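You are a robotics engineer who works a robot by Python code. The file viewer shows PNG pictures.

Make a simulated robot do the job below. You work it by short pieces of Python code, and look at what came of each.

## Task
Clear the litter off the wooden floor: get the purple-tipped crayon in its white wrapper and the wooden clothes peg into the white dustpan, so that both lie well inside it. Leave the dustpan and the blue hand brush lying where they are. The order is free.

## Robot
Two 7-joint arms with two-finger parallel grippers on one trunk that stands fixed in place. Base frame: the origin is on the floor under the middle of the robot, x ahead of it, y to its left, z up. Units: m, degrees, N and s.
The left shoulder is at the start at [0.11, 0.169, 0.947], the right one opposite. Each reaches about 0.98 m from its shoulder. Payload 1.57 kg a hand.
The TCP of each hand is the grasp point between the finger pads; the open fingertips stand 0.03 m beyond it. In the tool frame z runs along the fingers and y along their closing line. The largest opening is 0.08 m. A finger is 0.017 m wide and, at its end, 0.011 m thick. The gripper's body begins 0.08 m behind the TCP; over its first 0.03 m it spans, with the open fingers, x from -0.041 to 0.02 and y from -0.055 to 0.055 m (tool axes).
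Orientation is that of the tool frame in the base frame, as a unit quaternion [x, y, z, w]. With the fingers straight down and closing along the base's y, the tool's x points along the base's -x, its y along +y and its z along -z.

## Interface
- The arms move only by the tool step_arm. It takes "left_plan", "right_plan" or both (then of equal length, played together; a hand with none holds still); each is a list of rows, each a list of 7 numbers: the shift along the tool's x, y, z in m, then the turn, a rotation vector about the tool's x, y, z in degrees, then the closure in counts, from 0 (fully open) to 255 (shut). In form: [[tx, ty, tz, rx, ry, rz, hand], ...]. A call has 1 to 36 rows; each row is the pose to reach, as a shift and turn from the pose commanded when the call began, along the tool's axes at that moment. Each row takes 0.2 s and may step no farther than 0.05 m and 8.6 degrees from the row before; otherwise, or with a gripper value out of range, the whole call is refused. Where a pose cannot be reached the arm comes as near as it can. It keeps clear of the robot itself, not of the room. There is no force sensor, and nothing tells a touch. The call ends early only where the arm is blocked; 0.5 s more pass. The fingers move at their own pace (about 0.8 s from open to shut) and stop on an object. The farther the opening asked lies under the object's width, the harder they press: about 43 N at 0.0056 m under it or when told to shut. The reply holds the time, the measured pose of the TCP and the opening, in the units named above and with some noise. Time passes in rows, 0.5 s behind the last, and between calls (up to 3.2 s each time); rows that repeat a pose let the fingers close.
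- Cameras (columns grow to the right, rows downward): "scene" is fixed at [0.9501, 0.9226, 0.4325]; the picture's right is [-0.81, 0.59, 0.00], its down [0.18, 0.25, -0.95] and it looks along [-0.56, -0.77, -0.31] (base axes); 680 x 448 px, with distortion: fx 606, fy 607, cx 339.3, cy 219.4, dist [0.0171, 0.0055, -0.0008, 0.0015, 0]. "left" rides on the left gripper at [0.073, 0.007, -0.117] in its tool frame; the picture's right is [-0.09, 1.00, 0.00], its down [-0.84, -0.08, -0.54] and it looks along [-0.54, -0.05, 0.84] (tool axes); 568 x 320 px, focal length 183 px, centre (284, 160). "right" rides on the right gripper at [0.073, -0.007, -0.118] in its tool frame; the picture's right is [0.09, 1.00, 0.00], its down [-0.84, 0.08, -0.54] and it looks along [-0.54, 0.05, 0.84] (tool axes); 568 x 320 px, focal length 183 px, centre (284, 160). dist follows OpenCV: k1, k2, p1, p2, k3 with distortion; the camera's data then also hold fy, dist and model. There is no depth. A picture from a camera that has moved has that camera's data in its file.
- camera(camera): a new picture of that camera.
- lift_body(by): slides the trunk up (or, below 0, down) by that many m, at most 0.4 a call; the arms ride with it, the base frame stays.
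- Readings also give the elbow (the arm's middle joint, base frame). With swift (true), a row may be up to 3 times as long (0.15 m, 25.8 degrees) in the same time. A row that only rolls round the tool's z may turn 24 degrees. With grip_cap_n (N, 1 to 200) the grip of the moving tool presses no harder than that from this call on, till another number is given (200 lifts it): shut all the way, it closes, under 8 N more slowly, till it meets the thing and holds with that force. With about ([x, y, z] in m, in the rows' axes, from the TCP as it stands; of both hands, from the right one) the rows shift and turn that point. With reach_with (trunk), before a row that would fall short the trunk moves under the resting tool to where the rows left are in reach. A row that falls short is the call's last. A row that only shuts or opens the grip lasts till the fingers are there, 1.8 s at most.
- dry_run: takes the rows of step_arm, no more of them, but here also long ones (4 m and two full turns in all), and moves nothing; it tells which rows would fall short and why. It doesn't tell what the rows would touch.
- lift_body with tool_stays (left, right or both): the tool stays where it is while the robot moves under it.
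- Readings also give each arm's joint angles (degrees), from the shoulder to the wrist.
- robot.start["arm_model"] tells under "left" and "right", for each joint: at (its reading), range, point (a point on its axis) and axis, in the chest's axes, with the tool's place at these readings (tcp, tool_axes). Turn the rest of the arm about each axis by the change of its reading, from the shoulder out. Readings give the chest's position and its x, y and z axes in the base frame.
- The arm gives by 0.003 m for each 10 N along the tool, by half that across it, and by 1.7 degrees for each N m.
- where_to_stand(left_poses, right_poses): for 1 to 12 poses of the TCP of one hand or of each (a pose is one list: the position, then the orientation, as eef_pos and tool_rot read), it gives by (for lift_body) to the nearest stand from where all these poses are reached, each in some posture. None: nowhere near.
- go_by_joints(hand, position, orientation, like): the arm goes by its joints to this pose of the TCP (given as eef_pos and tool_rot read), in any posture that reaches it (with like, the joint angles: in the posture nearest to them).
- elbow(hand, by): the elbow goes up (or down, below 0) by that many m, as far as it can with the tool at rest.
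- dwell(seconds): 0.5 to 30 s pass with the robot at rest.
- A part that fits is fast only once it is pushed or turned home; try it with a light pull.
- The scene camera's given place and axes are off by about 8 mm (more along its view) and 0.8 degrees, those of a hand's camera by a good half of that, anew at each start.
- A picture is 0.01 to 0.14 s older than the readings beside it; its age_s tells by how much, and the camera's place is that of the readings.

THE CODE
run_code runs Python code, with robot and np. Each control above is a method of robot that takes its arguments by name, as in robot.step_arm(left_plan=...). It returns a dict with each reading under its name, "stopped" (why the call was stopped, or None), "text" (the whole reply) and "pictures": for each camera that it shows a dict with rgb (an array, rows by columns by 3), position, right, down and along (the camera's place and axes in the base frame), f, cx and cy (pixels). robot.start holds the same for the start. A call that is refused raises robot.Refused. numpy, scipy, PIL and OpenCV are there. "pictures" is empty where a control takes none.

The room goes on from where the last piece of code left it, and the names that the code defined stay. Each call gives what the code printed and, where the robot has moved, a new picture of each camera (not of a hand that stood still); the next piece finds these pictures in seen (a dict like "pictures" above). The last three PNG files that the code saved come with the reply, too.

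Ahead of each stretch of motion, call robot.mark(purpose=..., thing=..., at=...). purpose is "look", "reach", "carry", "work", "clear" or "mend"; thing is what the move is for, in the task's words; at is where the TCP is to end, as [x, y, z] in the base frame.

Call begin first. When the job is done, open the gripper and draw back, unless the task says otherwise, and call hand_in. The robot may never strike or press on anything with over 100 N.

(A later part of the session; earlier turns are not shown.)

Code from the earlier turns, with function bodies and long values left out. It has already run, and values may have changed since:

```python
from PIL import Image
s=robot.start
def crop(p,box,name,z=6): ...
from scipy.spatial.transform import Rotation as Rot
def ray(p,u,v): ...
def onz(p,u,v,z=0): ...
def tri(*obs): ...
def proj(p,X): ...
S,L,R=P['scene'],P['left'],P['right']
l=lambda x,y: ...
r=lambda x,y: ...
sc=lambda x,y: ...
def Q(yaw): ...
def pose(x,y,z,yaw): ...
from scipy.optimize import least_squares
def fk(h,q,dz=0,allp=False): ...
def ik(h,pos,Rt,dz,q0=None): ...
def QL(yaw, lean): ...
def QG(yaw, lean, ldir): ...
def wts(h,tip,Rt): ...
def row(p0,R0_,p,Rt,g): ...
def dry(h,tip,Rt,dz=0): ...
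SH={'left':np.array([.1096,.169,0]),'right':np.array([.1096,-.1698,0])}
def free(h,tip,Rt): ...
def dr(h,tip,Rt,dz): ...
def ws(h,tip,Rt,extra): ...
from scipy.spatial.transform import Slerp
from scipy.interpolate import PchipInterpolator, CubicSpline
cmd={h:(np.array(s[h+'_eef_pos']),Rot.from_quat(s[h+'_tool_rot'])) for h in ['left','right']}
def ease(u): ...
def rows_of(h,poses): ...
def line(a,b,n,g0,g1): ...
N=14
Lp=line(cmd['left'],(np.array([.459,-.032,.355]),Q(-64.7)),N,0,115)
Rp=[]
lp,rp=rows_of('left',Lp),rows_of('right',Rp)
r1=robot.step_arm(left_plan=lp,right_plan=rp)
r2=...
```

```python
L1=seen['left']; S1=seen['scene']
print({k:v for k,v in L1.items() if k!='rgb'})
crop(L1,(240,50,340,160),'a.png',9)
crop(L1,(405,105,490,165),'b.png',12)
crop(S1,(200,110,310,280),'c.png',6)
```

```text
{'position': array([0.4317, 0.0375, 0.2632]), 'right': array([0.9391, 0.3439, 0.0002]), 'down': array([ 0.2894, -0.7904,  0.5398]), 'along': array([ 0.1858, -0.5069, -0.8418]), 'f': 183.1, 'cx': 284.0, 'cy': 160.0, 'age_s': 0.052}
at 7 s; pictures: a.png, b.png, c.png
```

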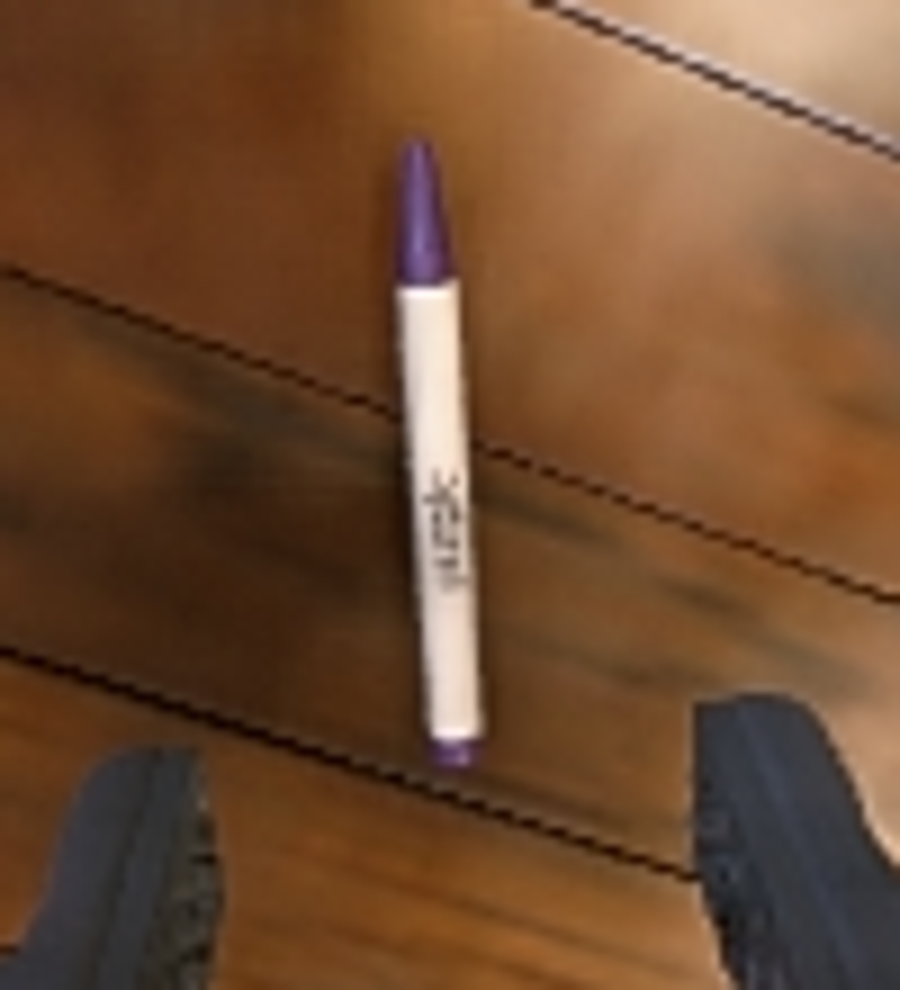

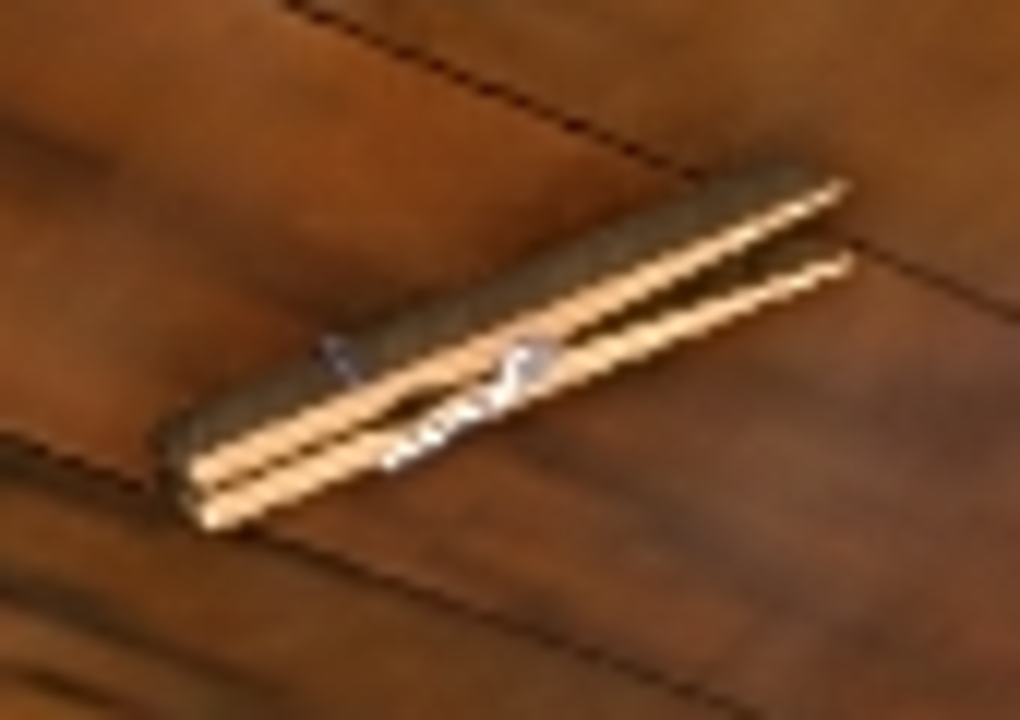

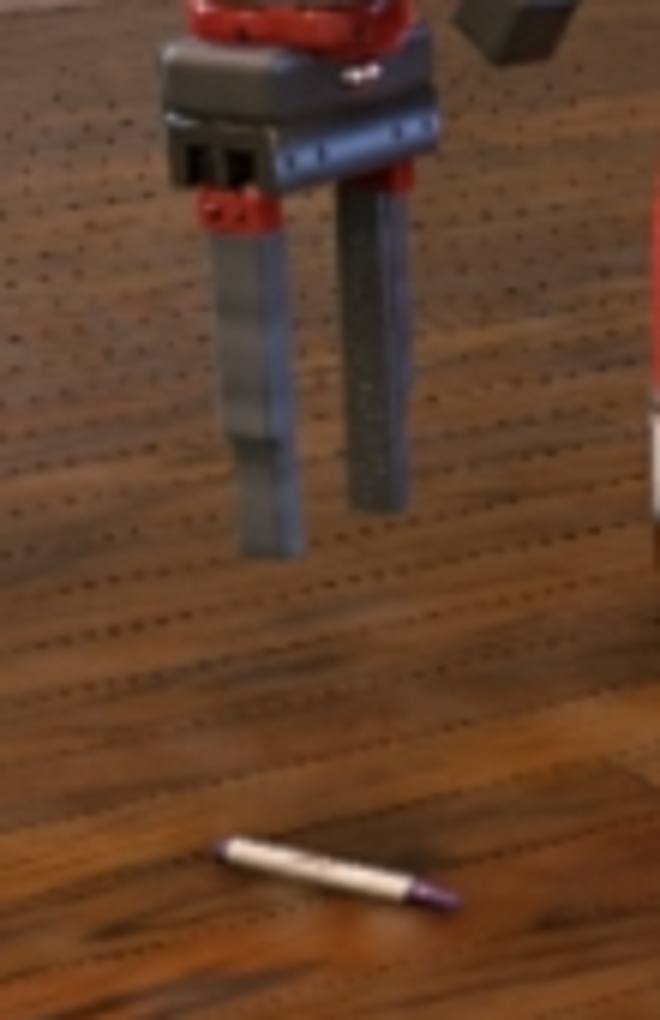

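```python
a=lambda x,y:(L1,240+x/9,50+y/9)
b=lambda x,y:(L1,405+x/12,105+y/12)
cb,ct=onz(*a(455,765),.0045),onz(*a(416,140),.0045)
print('crayon',cb,ct,(cb+ct)/2,np.linalg.norm(cb-ct),np.degrees(np.arctan2(*(ct-cb)[1::-1])))
print('dia',np.linalg.norm(onz(*a(405,400),.0045)-onz(*a(466,396),.0045)))
print('tri',tri(a(455,765),(L,90+140/6,50+293/6)),tri(a(416,140),(L,90+308/6,50+155/6)))
pj,pt=onz(*b(198,497),.01),onz(*b(850,222),.01)
print('peg',pj,pt,(pj+pt)/2,np.linalg.norm(pj-pt),np.degrees(np.arctan2(*(pt-pj)[1::-1])))
print('coil',onz(*b(525,368),.01),'jaw w',np.linalg.norm(onz(*b(190,462),.01)-onz(*b(210,532),.01)),'tail w',np.linalg.norm(onz(*b(848,178),.01)-onz(*b(855,265),.01)))
tp,tR=np.array(r2['left_eef_pos']),Rot.from_quat(r2['left_tool_rot'])
for y in [-.022,.022]:
    for x in [.0085,-.0085]:
        print(x,y,(proj(L1,tp+tR.apply([x,y,.03]))-[240,50])*9, (proj(S1,tp+tR.apply([x,y,.03]))-[200,110])*6)
print((proj(S1,cb)-[200,110])*6,(proj(S1,ct)-[200,110])*6)
```

```text
crayon [ 0.4825 -0.0718  0.0045] [0.4428 0.0156 0.0045] [ 0.4627 -0.0281  0.0045] 0.09594921029005792 114.48817420469277
dia 0.009257774503731317
tri [ 0.479  -0.0683  0.0121] [0.4404 0.0159 0.0101]
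peg [ 0.6814 -0.0171  0.01  ] [0.7283 0.0404 0.01  ] [0.7049 0.0117 0.01  ] 0.07420421697488994 50.7838877054422
coil [0.7068 0.0119 0.01  ] jaw w 0.012421200011675477 tail w 0.013222446100726487
0.0085 -0.022 [171.4199 762.1983] [350.8938 549.4786]
-0.0085 -0.022 [198.8157 912.5406] [306.0124 542.2881]
0.0085 0.022 [624.0892 723.5278] [264.3867 586.0385]
-0.0085 0.022 [627.055  877.9727] [218.6009 578.3482]
[174.4401 883.5966] [421.2586 940.223 ]
at 7 s; pictures: none, as the robot has not moved
```

```python
cmd['left']=(np.array([.4585,-.032,.1455]),Q(-64.7))
G1=(np.array([.459,-.033,.033]),Q(-65.2))
down=line(cmd['left'],G1,7,115,140)
LC=np.array([.483,.463,0]); IN=np.array([.809,.588,0]); LAT=np.array([-.588,.809,0])
def spline(way,n,g0=255,g1=255):
    # way: list of (pos,Rot); smooth path with eased arc-length timing
    Pp=np.array([w[0] for w in way]); d=np.r_[0,np.cumsum(np.linalg.norm(np.diff(Pp,axis=0),axis=1))]; d/=d[-1]
    cs=PchipInterpolator(d,Pp); Rb=way[0][1]
    rv=np.array([(w[1]*Rb.inv()).as_rotvec() for w in way]); cr_=PchipInterpolator(d,rv)
    def prof(u,a=.3):
        uu=np.linspace(0,1,1001); v=np.minimum(1,np.minimum(ease(uu/a),ease((1-uu)/a))*.9+.1); c=np.r_[0,np.cumsum((v[1:]+v[:-1])/2)]
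        return np.interp(u,uu,c/c[-1])
    return [(cs(prof(i/n)),Rot.from_rotvec(cr_(prof(i/n)))*Rb,g0+(g1-g0)*ease(i/n)) for i in range(1,n+1)]
T1=LC+LAT*.028-IN*.005
print(T1)
way=[G1,(np.array([.462,-.025,.075]),Q(-62)),(np.array([.48,.07,.125]),Q(-42)),(np.array([.485,.28,.135]),Q(0)),(T1+[.002,-.03,.115],Q(32)),(T1+[0,0,.075],Q(36))]
carry=spline(way,22)
print(robot.dry_run(left_plan=rows_of('left',down+carry+[(T1+[0,0,.034],Q(36),255)]))['text'])
```

```text
[0.4625 0.4827 0.    ]
left 30 rows, max step 0.041 7.61
every row is in reach
at 7 s; pictures: scene
```

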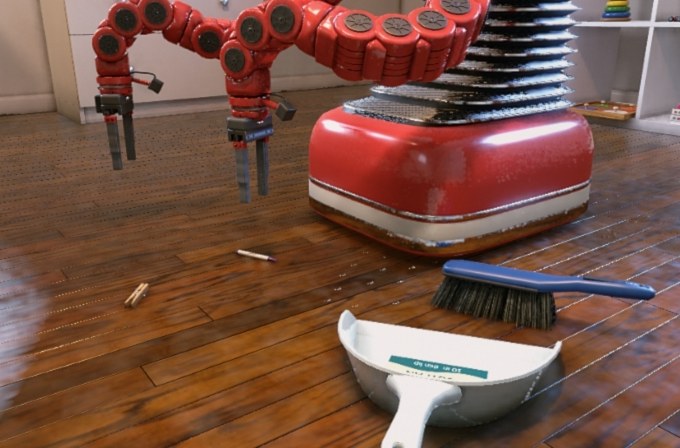

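```python
def go(poses,h='left',**kw):
    r_=robot.step_arm(**{h+'_plan':rows_of(h,poses)},**kw)
    cmd[h]=(np.array(poses[-1][0]),poses[-1][1])
    print(r_['text']); print('cmd',cmd[h][0],cmd[h][1].as_quat())
    return r_
G1=(np.array([.459,-.033,.034]),Q(-65.2))
robot.mark(purpose='reach',thing='purple-tipped crayon',at=[.459,-.033,.032])
r3=go(line(cmd['left'],G1,7,115,140))
L2=robot.camera(camera='left')['pictures']['left']; S2=robot.camera(camera='scene')['pictures']['scene']
crop(L2,(220,50,360,190),'a.png',7)
crop(S2,(215,200,305,280),'c.png',10)
```

```text
left 7 rows, max step 0.0248 0.11
t: 9.2
left_eef_pos: [0.4592, -0.0326, 0.0331]
left_tool_rot: [0.537, 0.844, -0.001, -0.001]
left_gripper_width: 0.036
left_joint angles: [-65.1, 3.5, 26.6, 17.7, 52.0, -29.6, -15.3]
left_elbow: [0.3389, 0.1144, 0.3326]
right_eef_pos: [0.5801, -0.3725, 0.1604]
right_tool_rot: [0.302, 0.953, -0.001, 0.0]
right_gripper_width: 0.08
right_joint angles: [17.3, 13.9, 5.6, 18.6, 9.4, -38.7, 14.5]
right_elbow: [0.3981, -0.3024, 0.3847]
left joints allow a turn about the tool's z of: [150.0, -10.0]
trunk travel left (down, up): [-0.049, 0.841]
chest position: [0.002, -0.0006, 0.6489]
chest axes: [[1.0, 0.0, -0.0025], [0.0, 1.0, 0.0008], [0.0025, -0.0008, 1.0]]
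cmd [ 0.459 -0.033  0.034] [0.5388 0.8425 0.     0.    ]
at 9 s; pictures: scene, left, a.png, c.png
```

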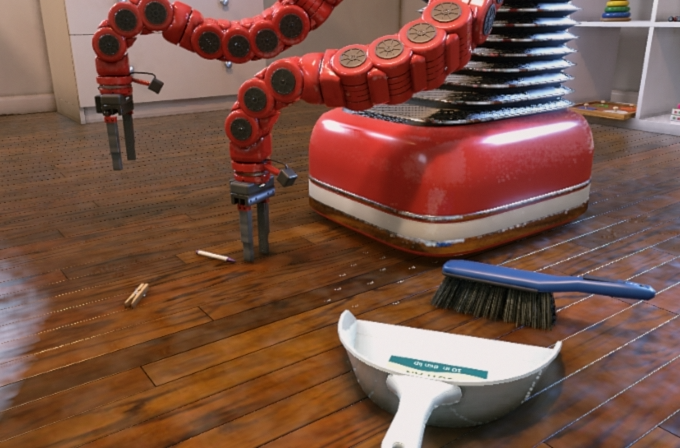

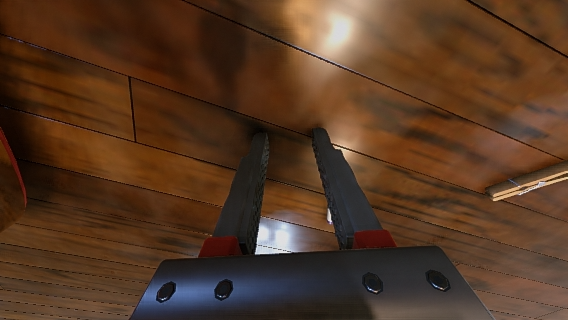

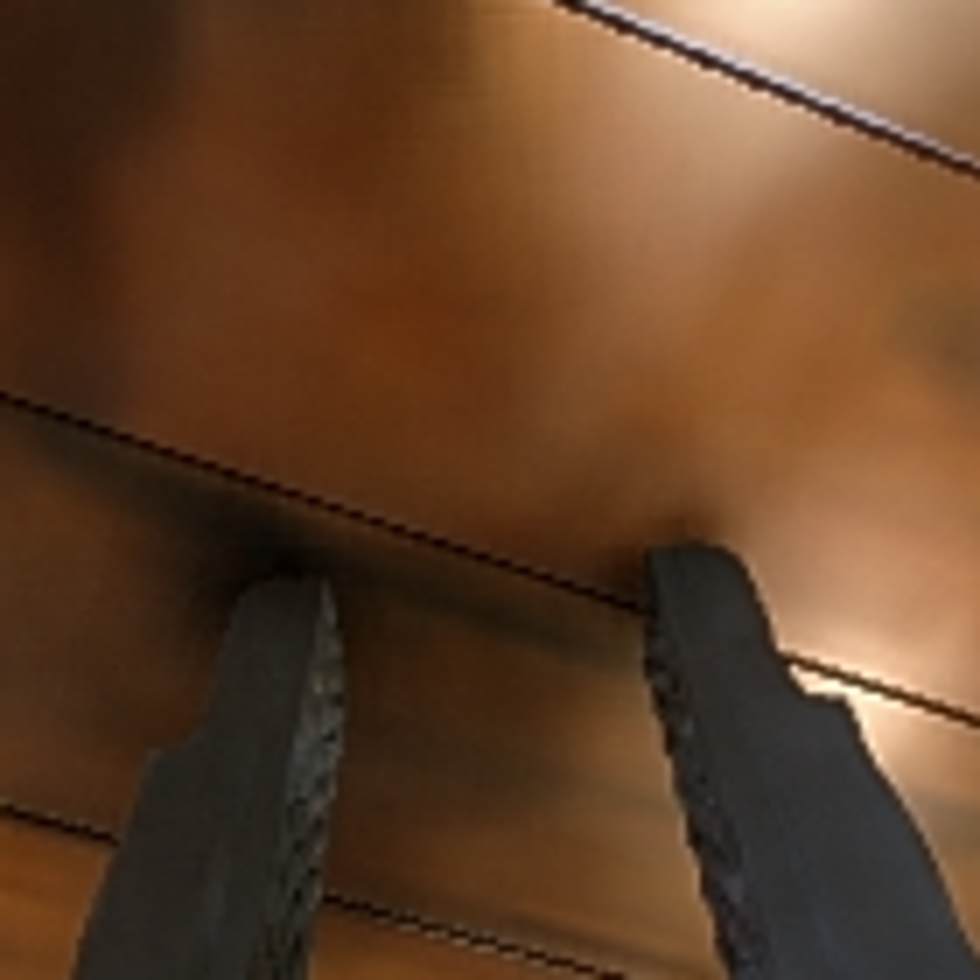

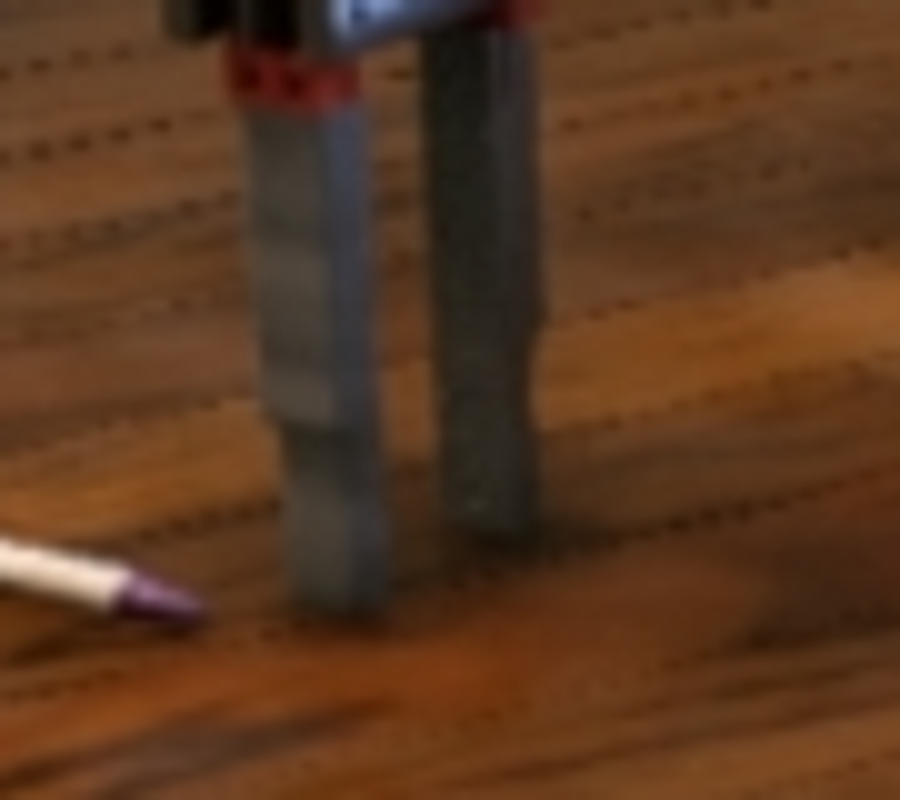

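```python
S3=robot.camera(camera='scene')['pictures']['scene']; L3=robot.camera(camera='left')['pictures']['left']; R3=robot.camera(camera='right')['pictures']['right']
def two(ps,box,name,z):
    ims=[Image.fromarray(p['rgb']).crop(box).resize(((box[2]-box[0])*z,(box[3]-box[1])*z),Image.BICUBIC) for p in ps]
    W=Image.new('RGB',(ims[0].width,ims[0].height*len(ims)))
    for i,im in enumerate(ims): W.paste(im,(0,i*im.height))
    W.save(name)
two([S1,S2,S3],(180,235,290,275),'a.png',10)
crop(L3,(290,160,390,260),'b.png',9)
crop(L3,(470,145,568,215),'c.png',10)
```

```text
at 9 s; pictures: a.png, b.png, c.png
```

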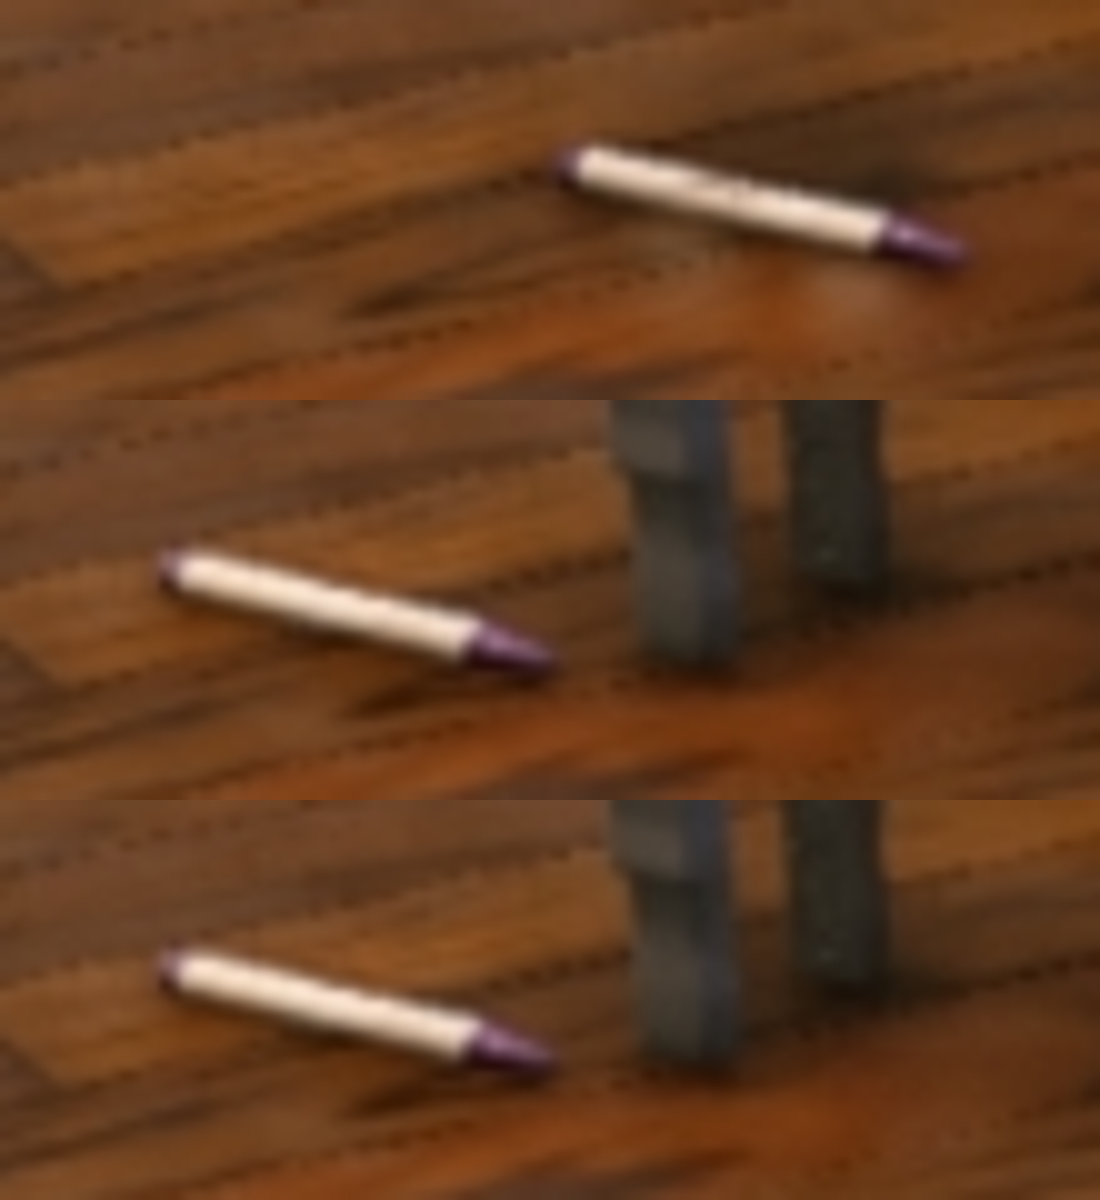

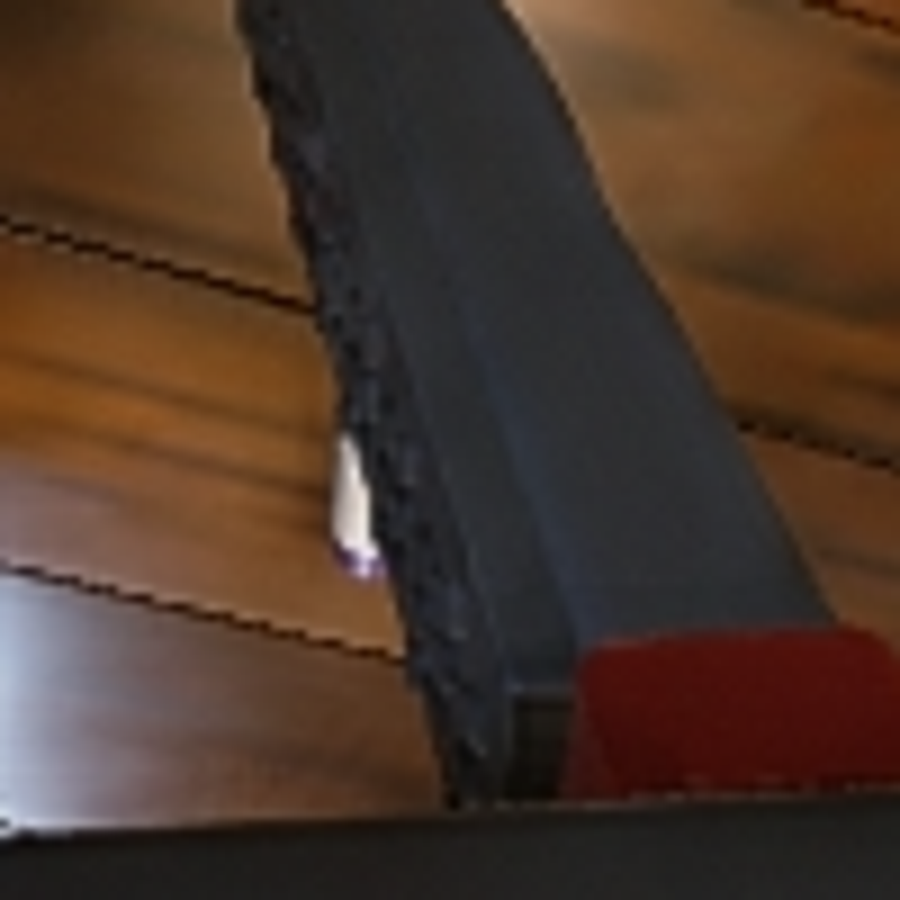

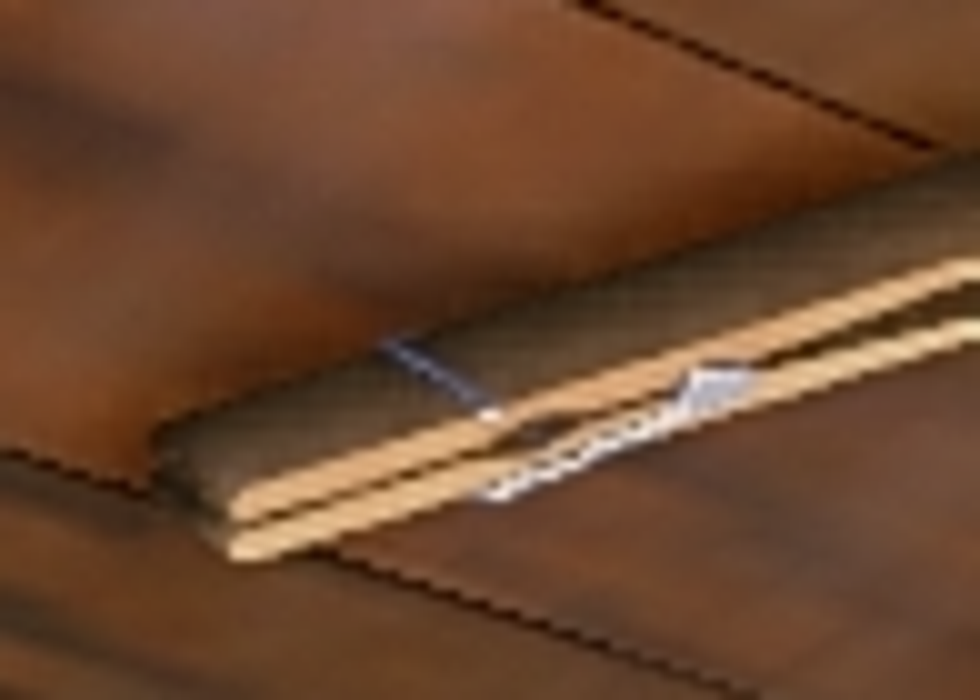

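```python
def toolpose(r_,h='left'): return np.array(r_[h+'_eef_pos']),Rot.from_quat(r_[h+'_tool_rot'])
def corr(p,x):
    A=np.array([p['right'],p['down'],p['along']]).T
    B=A@Rot.from_rotvec(np.radians(x[3:6])).as_matrix()
    q=dict(p); q['position']=p['position']+A@x[:3]; q['right'],q['down'],q['along']=B.T
    return q
def pr(p,X):
    d=np.array(X)-p['position']; z=d@p['along']; x,y=(d@p['right'])/z,(d@p['down'])/z
    if 'dist' in p:
        k1,k2,p1,p2,_=p['dist']; r2_=x*x+y*y; f_=1+k1*r2_+k2*r2_**2
        x,y=x*f_+2*p1*x*y+p2*(r2_+2*x*x),y*f_+p1*(r2_+2*y*y)+2*p2*x*y
        return np.array([p['cx']+p['f']*x,p['cy']+p['fy']*y])
    return np.array([p['cx']+p['f']*x,p['cy']+p['f']*y])
OBS=[] # (cam kind, picture, name, u, v)
def ob(k,p,n,u,v): OBS.append((k,p,n,u,v))
ob('S',S,'cb',180+556/10,235+162/10); ob('S',S,'ct',180+970/10,235+257/10)
ob('S',S,'cb2',180+158/10,235+(568-400)/10); ob('S',S,'ct2',180+560/10,235+(663-400)/10)
ob('S',S,'pj',100+272/6,230+321/6); ob('S',S,'pt',100+170/6,230+446/6)
ob('L',L,'cb',90+140/6,50+295/6); ob('L',L,'ct',90+310/6,50+154/6); ob('L',L,'pj',90+496/6,50+714/6)
ob('R',R,'cb',260+184/7,55/7); ob('R',R,'pj',260+272/7,737/7); ob('R',R,'pt',260+399/7,863/7)
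ob('L',*a(455,762)[:1],'cb',*a(455,762)[1:]); ob('L',L1,'ct',*a(416,140)[1:]); ob('L',L1,'pj',*b(198,497)[1:]); ob('L',L1,'pt',*b(850,222)[1:])
ob('L',L3,'pj',470+228/10,145+530/10); ob('L',L3,'cb2',290+362/9,160+568/9)
ob('L',L3,'coil',470+715/10,145+385/10); ob('L',L1,'coil',*b(525,365)[1:])
for n,lq,rq,sq in [('l1',(353,395),(378,205),(213,346)),('l2',(627,158),None,(503,393)),('l3',(736,378),(762,272),None),('l4',(476,566),(377,452),None)]:
    ob('L',L,n,*l(*lq)[1:])
    if rq: ob('R',R,n,*r(*rq)[1:])
    if sq: ob('S',S,n,*sc(*sq)[1:])
# plank joint seen in both left pictures
ob('L',L1,'j1',194,63.5); ob('L',L3,'j1',130,76.5); ob('L',L1,'j2',190.3,105.5); ob('L',L3,'j2',135,141.5)
FIX=[] # known 3D points
t1,t2=toolpose(r2),toolpose(r3)
def tp_(t,v): return t[0]+t[1].apply(v)
FIX+=[('S',S,tp_(t1,[0,.022+.0055,.03]),200+270/6,110+553/6),('S',S,tp_(t1,[0,-.022-.0055,.03]),200+378/6,110+508/6),
      ('S',S,tp_(t2,[0,.018+.0055,.03]),215+338/10,200+610/10),('S',S,tp_(t2,[0,-.018-.0055,.03]),215+488/10,200+535/10)]
t0=toolpose(s); t0r=toolpose(s,'right'); t2r=toolpose(r3,'right')
FIX+=[('S',S,tp_(t0,[0,.0455,.03]),385.5,146.5),('S',S,tp_(t0,[0,-.0455,.03]),341.5,135.5),('S',S,tp_(t0r,[0,.0455,.03]),162,76),('S',S,tp_(t0r,[0,-.0455,.03]),141,72),
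      ('S',S,tp_(t2r,[0,.0455,.03]),117.5,169),('S',S,tp_(t2r,[0,-.0455,.03]),131.5,159.5)]
FIX+=[('L',L1,tp_(t1,[.0085,0,.03]),240+446/9,50+727/9),('L',L3,tp_(t2,[.0085,0,.03]),220+(325+648)/14,50+(578+548)/14)]
ZP=dict(cb=.0045,ct=.0045,cb2=.0045,ct2=.0045,j1=0,j2=0)
def BA(verbose=True):
    names=sorted({o[2] for o in OBS}); X0={}
    for k,p,n,u,v in OBS: X0.setdefault(n,onz(p,u,v,.005))
    ix={'S':0,'L':6,'R':12}
    def f(x):
        X={n:x[18+3*i:21+3*i] for i,n in enumerate(names)}; e=[]
        for k,p,n,u,v in OBS: e+=list((pr(corr(p,x[ix[k]:ix[k]+6]),X[n])-[u,v])/.6)
        for k,p,Y,u,v in FIX: e+=list((pr(corr(p,x[ix[k]:ix[k]+6]),Y)-[u,v])/1.0)
        for n,z in ZP.items(): e.append((X[n][2]-z)/.0005)
        e+=list(x[:6]/[.006,.006,.012,.6,.6,.6])+list(x[6:12]/[.003,.003,.004,.4,.4,.4])+list(x[12:18]/[.003,.003,.004,.4,.4,.4])
        return np.array(e)
    o=least_squares(f,np.r_[np.zeros(18),np.concatenate([X0[n] for n in names])],x_scale='jac',loss='soft_l1')
    X={n:o.x[18+3*i:21+3*i] for i,n in enumerate(names)}; C={k:o.x[i:i+6] for k,i in ix.items()}
    if verbose:
        for k in C: print(k,C[k])
        for n in names: print(n,X[n])
        e=f(o.x); print([(OBS[i][0],OBS[i][2],tuple((e[2*i:2*i+2]*.6).round(1).tolist())) for i in range(len(OBS))]); print(e[2*len(OBS):2*len(OBS)+2*len(FIX)].round(1))
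    return X,C
X,C=BA()
for a_,b_ in [('cb','ct'),('cb2','ct2'),('pj','pt')]:
    d=X[b_]-X[a_]; print(a_,(X[a_]+X[b_])/2,np.linalg.norm(d),np.degrees(np.arctan2(d[1],d[0])))
```

```text
S [-0.0111  0.0011  0.0121 -0.4604 -0.1182  0.05  ]
L [-0.0039 -0.0006  0.0074 -0.0578 -0.2626  0.1356]
R [-0.0005 -0.0006 -0.001   0.0989 -0.1967  0.2014]
cb [ 0.4788 -0.0745  0.0046]
cb2 [ 0.5418 -0.1183  0.0046]
coil [0.6916 0.0074 0.0136]
ct [0.4397 0.0111 0.0045]
ct2 [ 0.5016 -0.031   0.0045]
j1 [ 0.3319 -0.0258 -0.0001]
j2 [ 0.3309 -0.0824 -0.    ]
l1 [0.4831 0.3797 0.003 ]
l2 [0.4102 0.4798 0.0035]
l3 [0.4903 0.5369 0.0037]
l4 [0.5608 0.4371 0.0034]
pj [ 0.6719 -0.022   0.0101]
pt [0.7181 0.0343 0.0084]
[('S', 'cb', (0.7, 0.2)), ('S', 'ct', (0.2, 0.0)), ('S', 'cb2', (-0.1, 0.1)), ('S', 'ct2', (-0.0, 0.0)), ('S', 'pj', (-0.2, -0.2)), ('S', 'pt', (-0.2, -0.2)), ('L', 'cb', (0.3, -0.4)), ('L', 'ct', (-0.2, -0.2)), ('L', 'pj', (-0.3, 0.2)), ('R', 'cb', (-0.2, -0.1)), ('R', 'pj', (0.3, -0.2)), ('R', 'pt', (0.1, 0.1)), ('L', 'cb', (0.6, 0.7)), ('L', 'ct', (0.3, 0.0)), ('L', 'pj', (0.3, 0.3)), ('L', 'pt', (-0.2, -0.3)), ('L', 'pj', (-0.1, -0.5)), ('L', 'cb2', (-0.1, -0.1)), ('L', 'coil', (-0.1, 0.1)), ('L', 'coil', (0.1, -0.2)), ('L', 'l1', (-0.2, 0.5)), ('R', 'l1', (-0.1, -0.1)), ('S', 'l1', (0.4, -0.0)), ('L', 'l2', (0.1, -0.1)), ('S', 'l2', (-0.1, 0.0)), ('L', 'l3', (-0.1, -0.2)), ('R', 'l3', (0.1, 0.2)), ('L', 'l4', (-0.0, -0.0)), ('R', 'l4', (0.0, 0.0)), ('L', 'j1', (1.0, -0.0)), ('L', 'j1', (-0.4, 0.1)), ('L', 'j2', (0.3, 0.4)), ('L', 'j2', (-0.2, -0.2))]
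[-0.2  0.1 -0.1 -0.  -0.2 -0.2 -0.2 -1.1 -0.1  0.4 -0.5  0.1 -0.3  0.1
  0.4 -0.1  0.3  0.7  0.   0.1 -0.   1.  -0.9 -0.6]
cb [ 0.4592 -0.0317  0.0045] 0.09410206860513505 114.53113777939697
cb2 [ 0.5217 -0.0746  0.0045] 0.09615875558321904 114.71767151492342
pj [0.695  0.0062 0.0093] 0.07283883298525094 50.572567454945045
at 9 s; pictures: none, as the robot has not moved
```

```python
cmd['left']=(np.array([.459,-.033,.0332]),cmd['left'][1])
G1=(np.array([.5226,-.0766,.032]),Q(-65.3))
way=[cmd['left'],(np.array([.463,-.036,.056]),Q(-65.2)),(np.array([.491,-.055,.072]),Q(-65.2)),(np.array([.520,-.075,.058]),Q(-65.3)),G1]
hop=spline(way,10,140,140)
for p in hop: print(p[0])
LC=(X['l1']+X['l2']+X['l3']+X['l4'])/4; LC[2]=0
IN=(X['l3']+X['l4']-X['l1']-X['l2'])*[1,1,0]; IN/=np.linalg.norm(IN); LAT=np.array([-IN[1],IN[0],0]); print(LC,IN)
T1=LC+LAT*.028-IN*.005
def carry1(G1):
    way=[G1,(G1[0]+[0,.008,.043],Q(-62)),(np.array([.52,.03,.125]),Q(-44)),(np.array([.495,.28,.135]),Q(2)),(T1+[.003,-.03,.115],Q(32)),(T1+[0,0,.07],Q(36))]
    return spline(way,23)
t=robot.dry_run(left_plan=rows_of('left',hop+carry1(G1)+[(T1+[0,0,.036],Q(36),255)]))['text']; print(t)
if 'every' in t:
    robot.mark(purpose='mend',thing='purple-tipped crayon',at=list(G1[0]))
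    r4=go(hop)
    L4=robot.camera(camera='left')['pictures']['left']; S4=robot.camera(camera='scene')['pictures']['scene']
    crop(L4,(220,50,360,190),'a.png',7)
    crop(S4,(175,200,265,280),'c.png',10)
```

```text
[ 0.4591 -0.0331  0.0368]
[ 0.4604 -0.034   0.0471]
[ 0.4649 -0.0373  0.059 ]
[ 0.4776 -0.0459  0.0684]
[ 0.4923 -0.0559  0.072 ]
[ 0.5081 -0.0668  0.0677]
[ 0.5195 -0.0747  0.0591]
[ 0.5219 -0.0762  0.0466]
[ 0.5226 -0.0766  0.0358]
[ 0.5226 -0.0766  0.032 ]
[0.4861 0.4584 0.    ] [0.8093 0.5873 0.    ]
left 34 rows, max step 0.0415 7.52
left hand would fall short: row 4 (row 4: the arm would meet the robot's body; short by 0.006 m and 0.0 degrees; another posture of the arm reaches the last pose; with reach_with the robot looks for a place from which the rows are in reach)
at 9 s; pictures: scene
```

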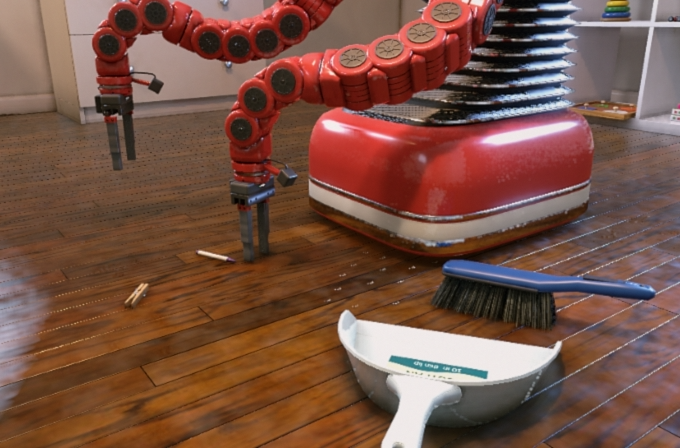

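```python
import io,contextlib
def DR(poses,h='left'):
    with contextlib.redirect_stdout(io.StringIO()): rr=rows_of(h,poses)
    return robot.dry_run(**{h+'_plan':rr})['text']
print('hop only',DR(hop))
print('direct',DR([(G1[0],G1[1],140)]))
print('up',DR([(cmd['left'][0]+[0,0,.03],cmd['left'][1],140)]))
def mkhop(lean=0,ld=-65.3,top=.066,n=10):
    Rg=QG(-65.3,lean,ld); tipz=.002+.0085*np.sin(np.radians(abs(lean)))
    G=(np.array([.5226,-.0766,tipz])-Rg.apply([0,0,.03]),Rg); A=cmd['left']
    sl=Slerp([0,1],Rot.concatenate([A[1],Rg]))
    def w(u,z): 
        p=A[0]+(G[0]-A[0])*u; return (np.array([p[0],p[1],z]),sl(u))
    return spline([A,w(.08,top-.014),w(.5,top),w(.95,top-.012),G],n,140,140),G
for lean,ld in [(0,0),(5,-65.3),(10,-65.3),(-5,-65.3),(-10,-65.3),(15,-65.3)]:
    for top in [.058,.066]:
        print(lean,ld,top,DR(mkhop(lean,ld,top)[0]))
```

```text
hop only left hand would fall short: row 4 (row 4: the arm would meet the robot's body; short by 0.006 m and 0.0 degrees; another posture of the arm reaches the last pose; with reach_with the robot looks for a place from which the rows are in reach)
direct left hand would fall short: row 1 (row 1: the arm would meet the robot's body; short by 0.077 m and 0.0 degrees; another posture of the arm reaches the last pose; with reach_with the robot looks for a place from which the rows are in reach)
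up every row is in reach
0 0 0.058 left hand would fall short: row 3, 4, 5, 6, 7, 8, 9, 10 (row 3: the arm would meet the robot's body; short by 0.01 m and 0.0 degrees; another posture of the arm reaches the last pose; with reach_with the robot looks for a place from which the rows are in reach)
0 0 0.066 left hand would fall short: row 4 (row 4: the arm would meet the robot's body; short by 0.013 m and 0.0 degrees; another posture of the arm reaches the last pose; with reach_with the robot looks for a place from which the rows are in reach)
5 -65.3 0.058 left hand would fall short: row 4, 5, 6, 7, 8, 9, 10 (row 4: the arm would meet the robot's body; short by 0.015 m and 1.0 degrees; another posture of the arm reaches the last pose; with reach_with the robot looks for a place from which the rows are in reach)
5 -65.3 0.066 left hand would fall short: row 5 (row 5: the arm would meet the robot's body; short by 0.016 m and 1.0 degrees; another posture of the arm reaches the last pose; with reach_with the robot looks for a place from which the rows are in reach)
10 -65.3 0.058 left hand would fall short: row 5 (row 5: the arm would meet the robot's body; short by 0.007 m and 1.0 degrees; another posture of the arm reaches the last pose; with reach_with the robot looks for a place from which the rows are in reach)
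10 -65.3 0.066 left hand would fall short: row 6 (row 6: the arm would meet the robot's body; short by 0.012 m and 2.0 degrees; another posture of the arm reaches the last pose; with reach_with the robot looks for a place from which the rows are in reach)
-5 -65.3 0.058 left hand would fall short: row 3, 4, 5, 6, 7, 8, 9, 10 (row 3: the arm would meet the robot's body; short by 0.012 m and 1.0 degrees; another posture of the arm reaches the last pose; with reach_with the robot looks for a place from which the rows are in reach)
-5 -65.3 0.066 left hand would fall short: row 4, 5, 6, 7, 8, 9, 10 (row 4: the arm would meet the robot's body; short by 0.017 m and 1.0 degrees; another posture of the arm reaches the last pose; with reach_with the robot looks for a place from which the rows are in reach)
-10 -65.3 0.058 left hand would fall short: row 2, 3, 4, 5, 6, 7, 8, 9, 10 (row 2: the arm would meet the robot's body; short by 0.007 m and 0.0 degrees; another posture of the arm reaches the last pose; with reach_with the robot looks for a place from which the rows are in reach)
-10 -65.3 0.066 left hand would fall short: row 3, 4, 5, 6, 7, 8, 9, 10 (row 3: the arm would meet the robot's body; short by 0.008 m and 1.0 degrees; another posture of the arm reaches the last pose; with reach_with the robot looks for a place from which the rows are in reach)
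15 -65.3 0.058 left hand would fall short: row 8 (row 8: the arm would meet the robot's body; short by 0.009 m and 1.0 degrees; another posture of the arm reaches the last pose; with reach_with the robot looks for a place from which the rows are in reach)
15 -65.3 0.066 left hand would fall short: row 8 (row 8: the arm would meet the robot's body; short by 0.007 m and 0.0 degrees; another posture of the arm reaches the last pose; with reach_with the robot looks for a place from which the rows are in reach)
at 9 s; pictures: scene
```

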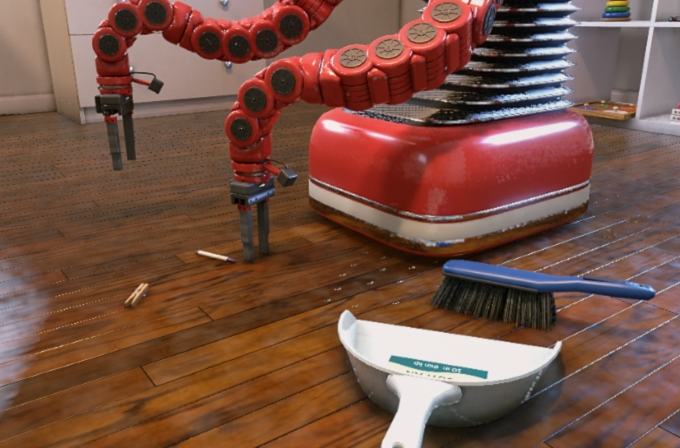

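```python
print(robot.where_to_stand(left_poses=[pose(.5226,-.0766,.032,-65.3)])['text'])
for lean,ld in [(16,-65.3),(18,-65.3),(20,-65.3),(22,-65.3),(25,-65.3),(15,-50),(18,-55)]:
    for top in [.06]:
        hp,G=mkhop(lean,ld,top)
        t=DR(hp); print(lean,ld,top,t[:140])
        if 'every' in t: print('   carry',DR(hp+carry1(G))[:160])
```

```text
by: 0.0
16 -65.3 0.06 left hand would fall short: row 8 (row 8: the arm would meet the robot's body; short by 0.004 m and 0.0 degrees; another posture of the arm 
18 -65.3 0.06 every row is in reach
   carry every row is in reach
20 -65.3 0.06 every row is in reach
   carry every row is in reach
22 -65.3 0.06 every row is in reach
   carry every row is in reach
25 -65.3 0.06 every row is in reach
   carry every row is in reach
15 -50 0.06 left hand would fall short: row 8, 9, 10 (row 8: the arm would meet the robot's body; short by 0.006 m and 1.0 degrees; the last pose is in 
18 -55 0.06 every row is in reach
   carry left hand would fall short: row 11, 12, 13, 14, 15 (row 11: the arm would meet the robot's body; short by 0.004 m and 2.0 degrees; another posture of the arm re
at 9 s; pictures: scene
```

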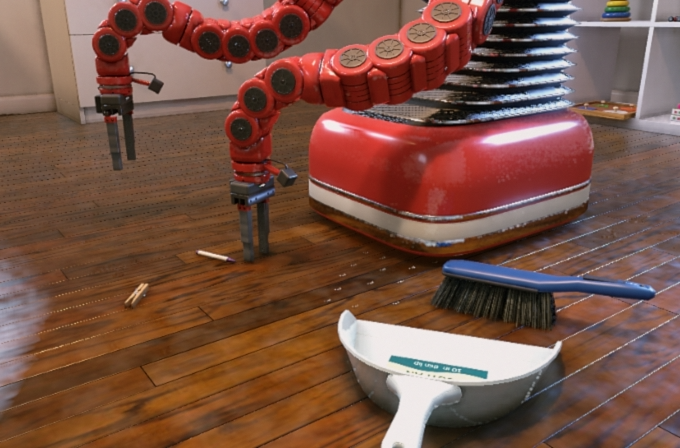

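```python
Rg=QG(-65.3,20,-65.3)
tipc=np.array([.5226,-.0766,.0039])+.002*np.array([.418,-.908,0])
G1=(tipc-Rg.apply([0,0,.03]),Rg); A=cmd['left']
sl=Slerp([0,1],Rot.concatenate([A[1],Rg]))
def w(u,z):
    p=A[0]+(G1[0]-A[0])*u; return (np.array([p[0],p[1],z]),sl(u))
hop=spline([A,w(.08,.048),w(.5,.062),w(.95,.05),G1],10,140,140)
def carry1(G1,lean=20):
    Tp=lambda tip,yaw:(np.array(tip)-QG(yaw,lean,yaw).apply([0,0,.03]),QG(yaw,lean,yaw))
    way=[G1,Tp(tipc+[0,.008,.043],-62),Tp([.53,.03,.095],-44),Tp([.515,.28,.105],2),Tp(T1+[.003,-.03,.085],32),Tp(T1+[0,0,.04],36)]
    return spline(way,23)
t=DR(hop+carry1(G1)); print(t,G1[0])
if 'every' in t:
    robot.mark(purpose='mend',thing='purple-tipped crayon',at=list(G1[0]))
    r4=go(hop)
    L4=robot.camera(camera='left')['pictures']['left']; S4=robot.camera(camera='scene')['pictures']['scene']
    crop(L4,(220,50,360,190),'a.png',7)
    crop(S4,(175,200,265,280),'c.png',10)
```

```text
every row is in reach [ 0.5191 -0.0691  0.0321]
left 10 rows, max step 0.0155 4.34
t: 11.6
left_eef_pos: [0.5184, -0.0698, 0.0336]
left_tool_rot: [0.532, 0.829, -0.095, 0.146]
left_gripper_width: 0.036
left_joint angles: [-58.3, 4.3, 24.1, 15.7, 56.5, -22.3, -29.5]
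left_elbow: [0.3401, 0.1308, 0.3187]
right_eef_pos: [0.58, -0.3724, 0.1602]
right_tool_rot: [0.302, 0.953, -0.001, 0.0]
right_gripper_width: 0.08
right_joint angles: [17.2, 13.9, 5.6, 18.6, 9.4, -38.7, 14.5]
right_elbow: [0.3981, -0.3024, 0.3847]
left joints allow a turn about the tool's z of: [140.0, -200.0]
trunk travel left (down, up): [-0.049, 0.841]
chest position: [0.002, -0.0006, 0.6489]
chest axes: [[1.0, 0.0, -0.0026], [0.0, 1.0, 0.0008], [0.0026, -0.0008, 1.0]]
cmd [ 0.5191 -0.0691  0.0321] [ 0.5313  0.8292 -0.0937  0.1462]
at 12 s; pictures: scene, left, a.png, c.png
```

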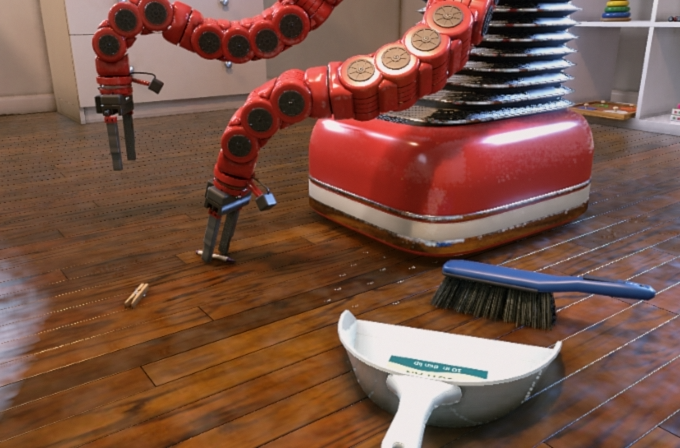

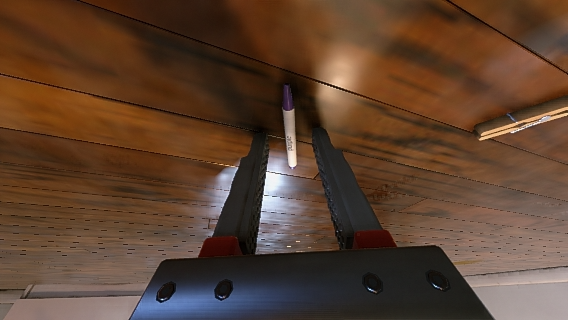

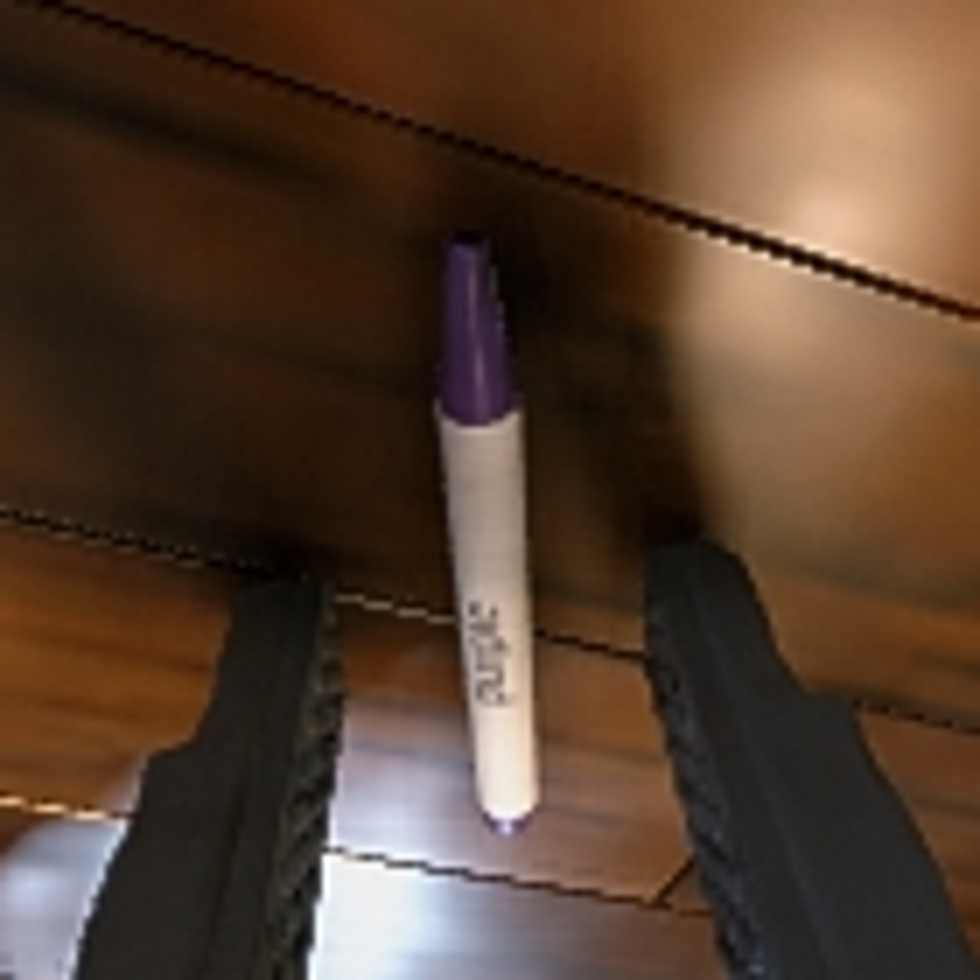

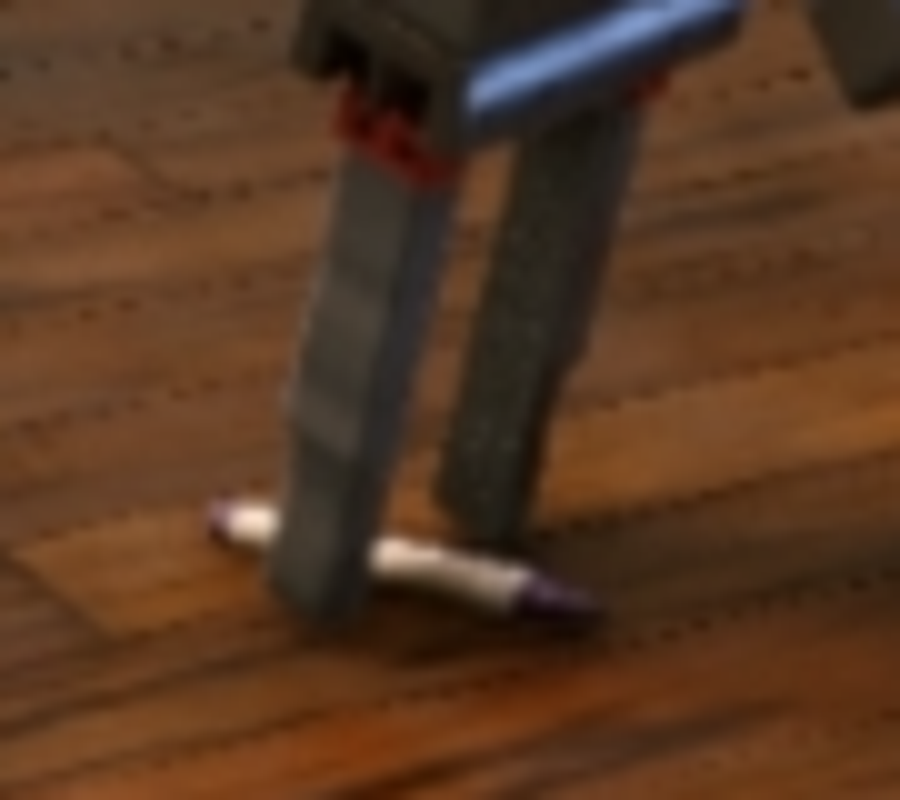

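```python
cmd['left']=(G1[0]+[0,0,.001],G1[1])
Gc=G1[0]+[0,0,-.0003]
robot.mark(purpose='reach',thing='purple-tipped crayon',at=list(Gc))
r5=go([(Gc,G1[1],255)]*4,grip_cap_n=15)
L5=robot.camera(camera='left')['pictures']['left']
crop(L5,(220,50,360,190),'a.png',7)
```

```text
left 4 rows, max step 0.0013 0
t: 13.0
left_eef_pos: [0.5202, -0.0697, 0.0319]
left_tool_rot: [0.532, 0.829, -0.094, 0.146]
left_gripper_width: 0.0181
left_joint angles: [-58.3, 4.3, 24.0, 15.7, 56.4, -22.2, -29.7]
left_elbow: [0.3397, 0.1282, 0.3168]
right_eef_pos: [0.58, -0.3724, 0.1602]
right_tool_rot: [0.302, 0.953, -0.001, 0.0]
right_gripper_width: 0.08
right_joint angles: [17.2, 13.9, 5.6, 18.6, 9.4, -38.7, 14.5]
right_elbow: [0.3981, -0.3024, 0.3847]
left joints allow a turn about the tool's z of: [140.0, -200.0]
trunk travel left (down, up): [-0.049, 0.841]
chest position: [0.002, -0.0006, 0.6489]
chest axes: [[1.0, 0.0, -0.0026], [0.0, 1.0, 0.0008], [0.0026, -0.0008, 1.0]]
cmd [ 0.5191 -0.0691  0.0318] [ 0.5313  0.8292 -0.0937  0.1462]
at 13 s; pictures: scene, left, a.png
```

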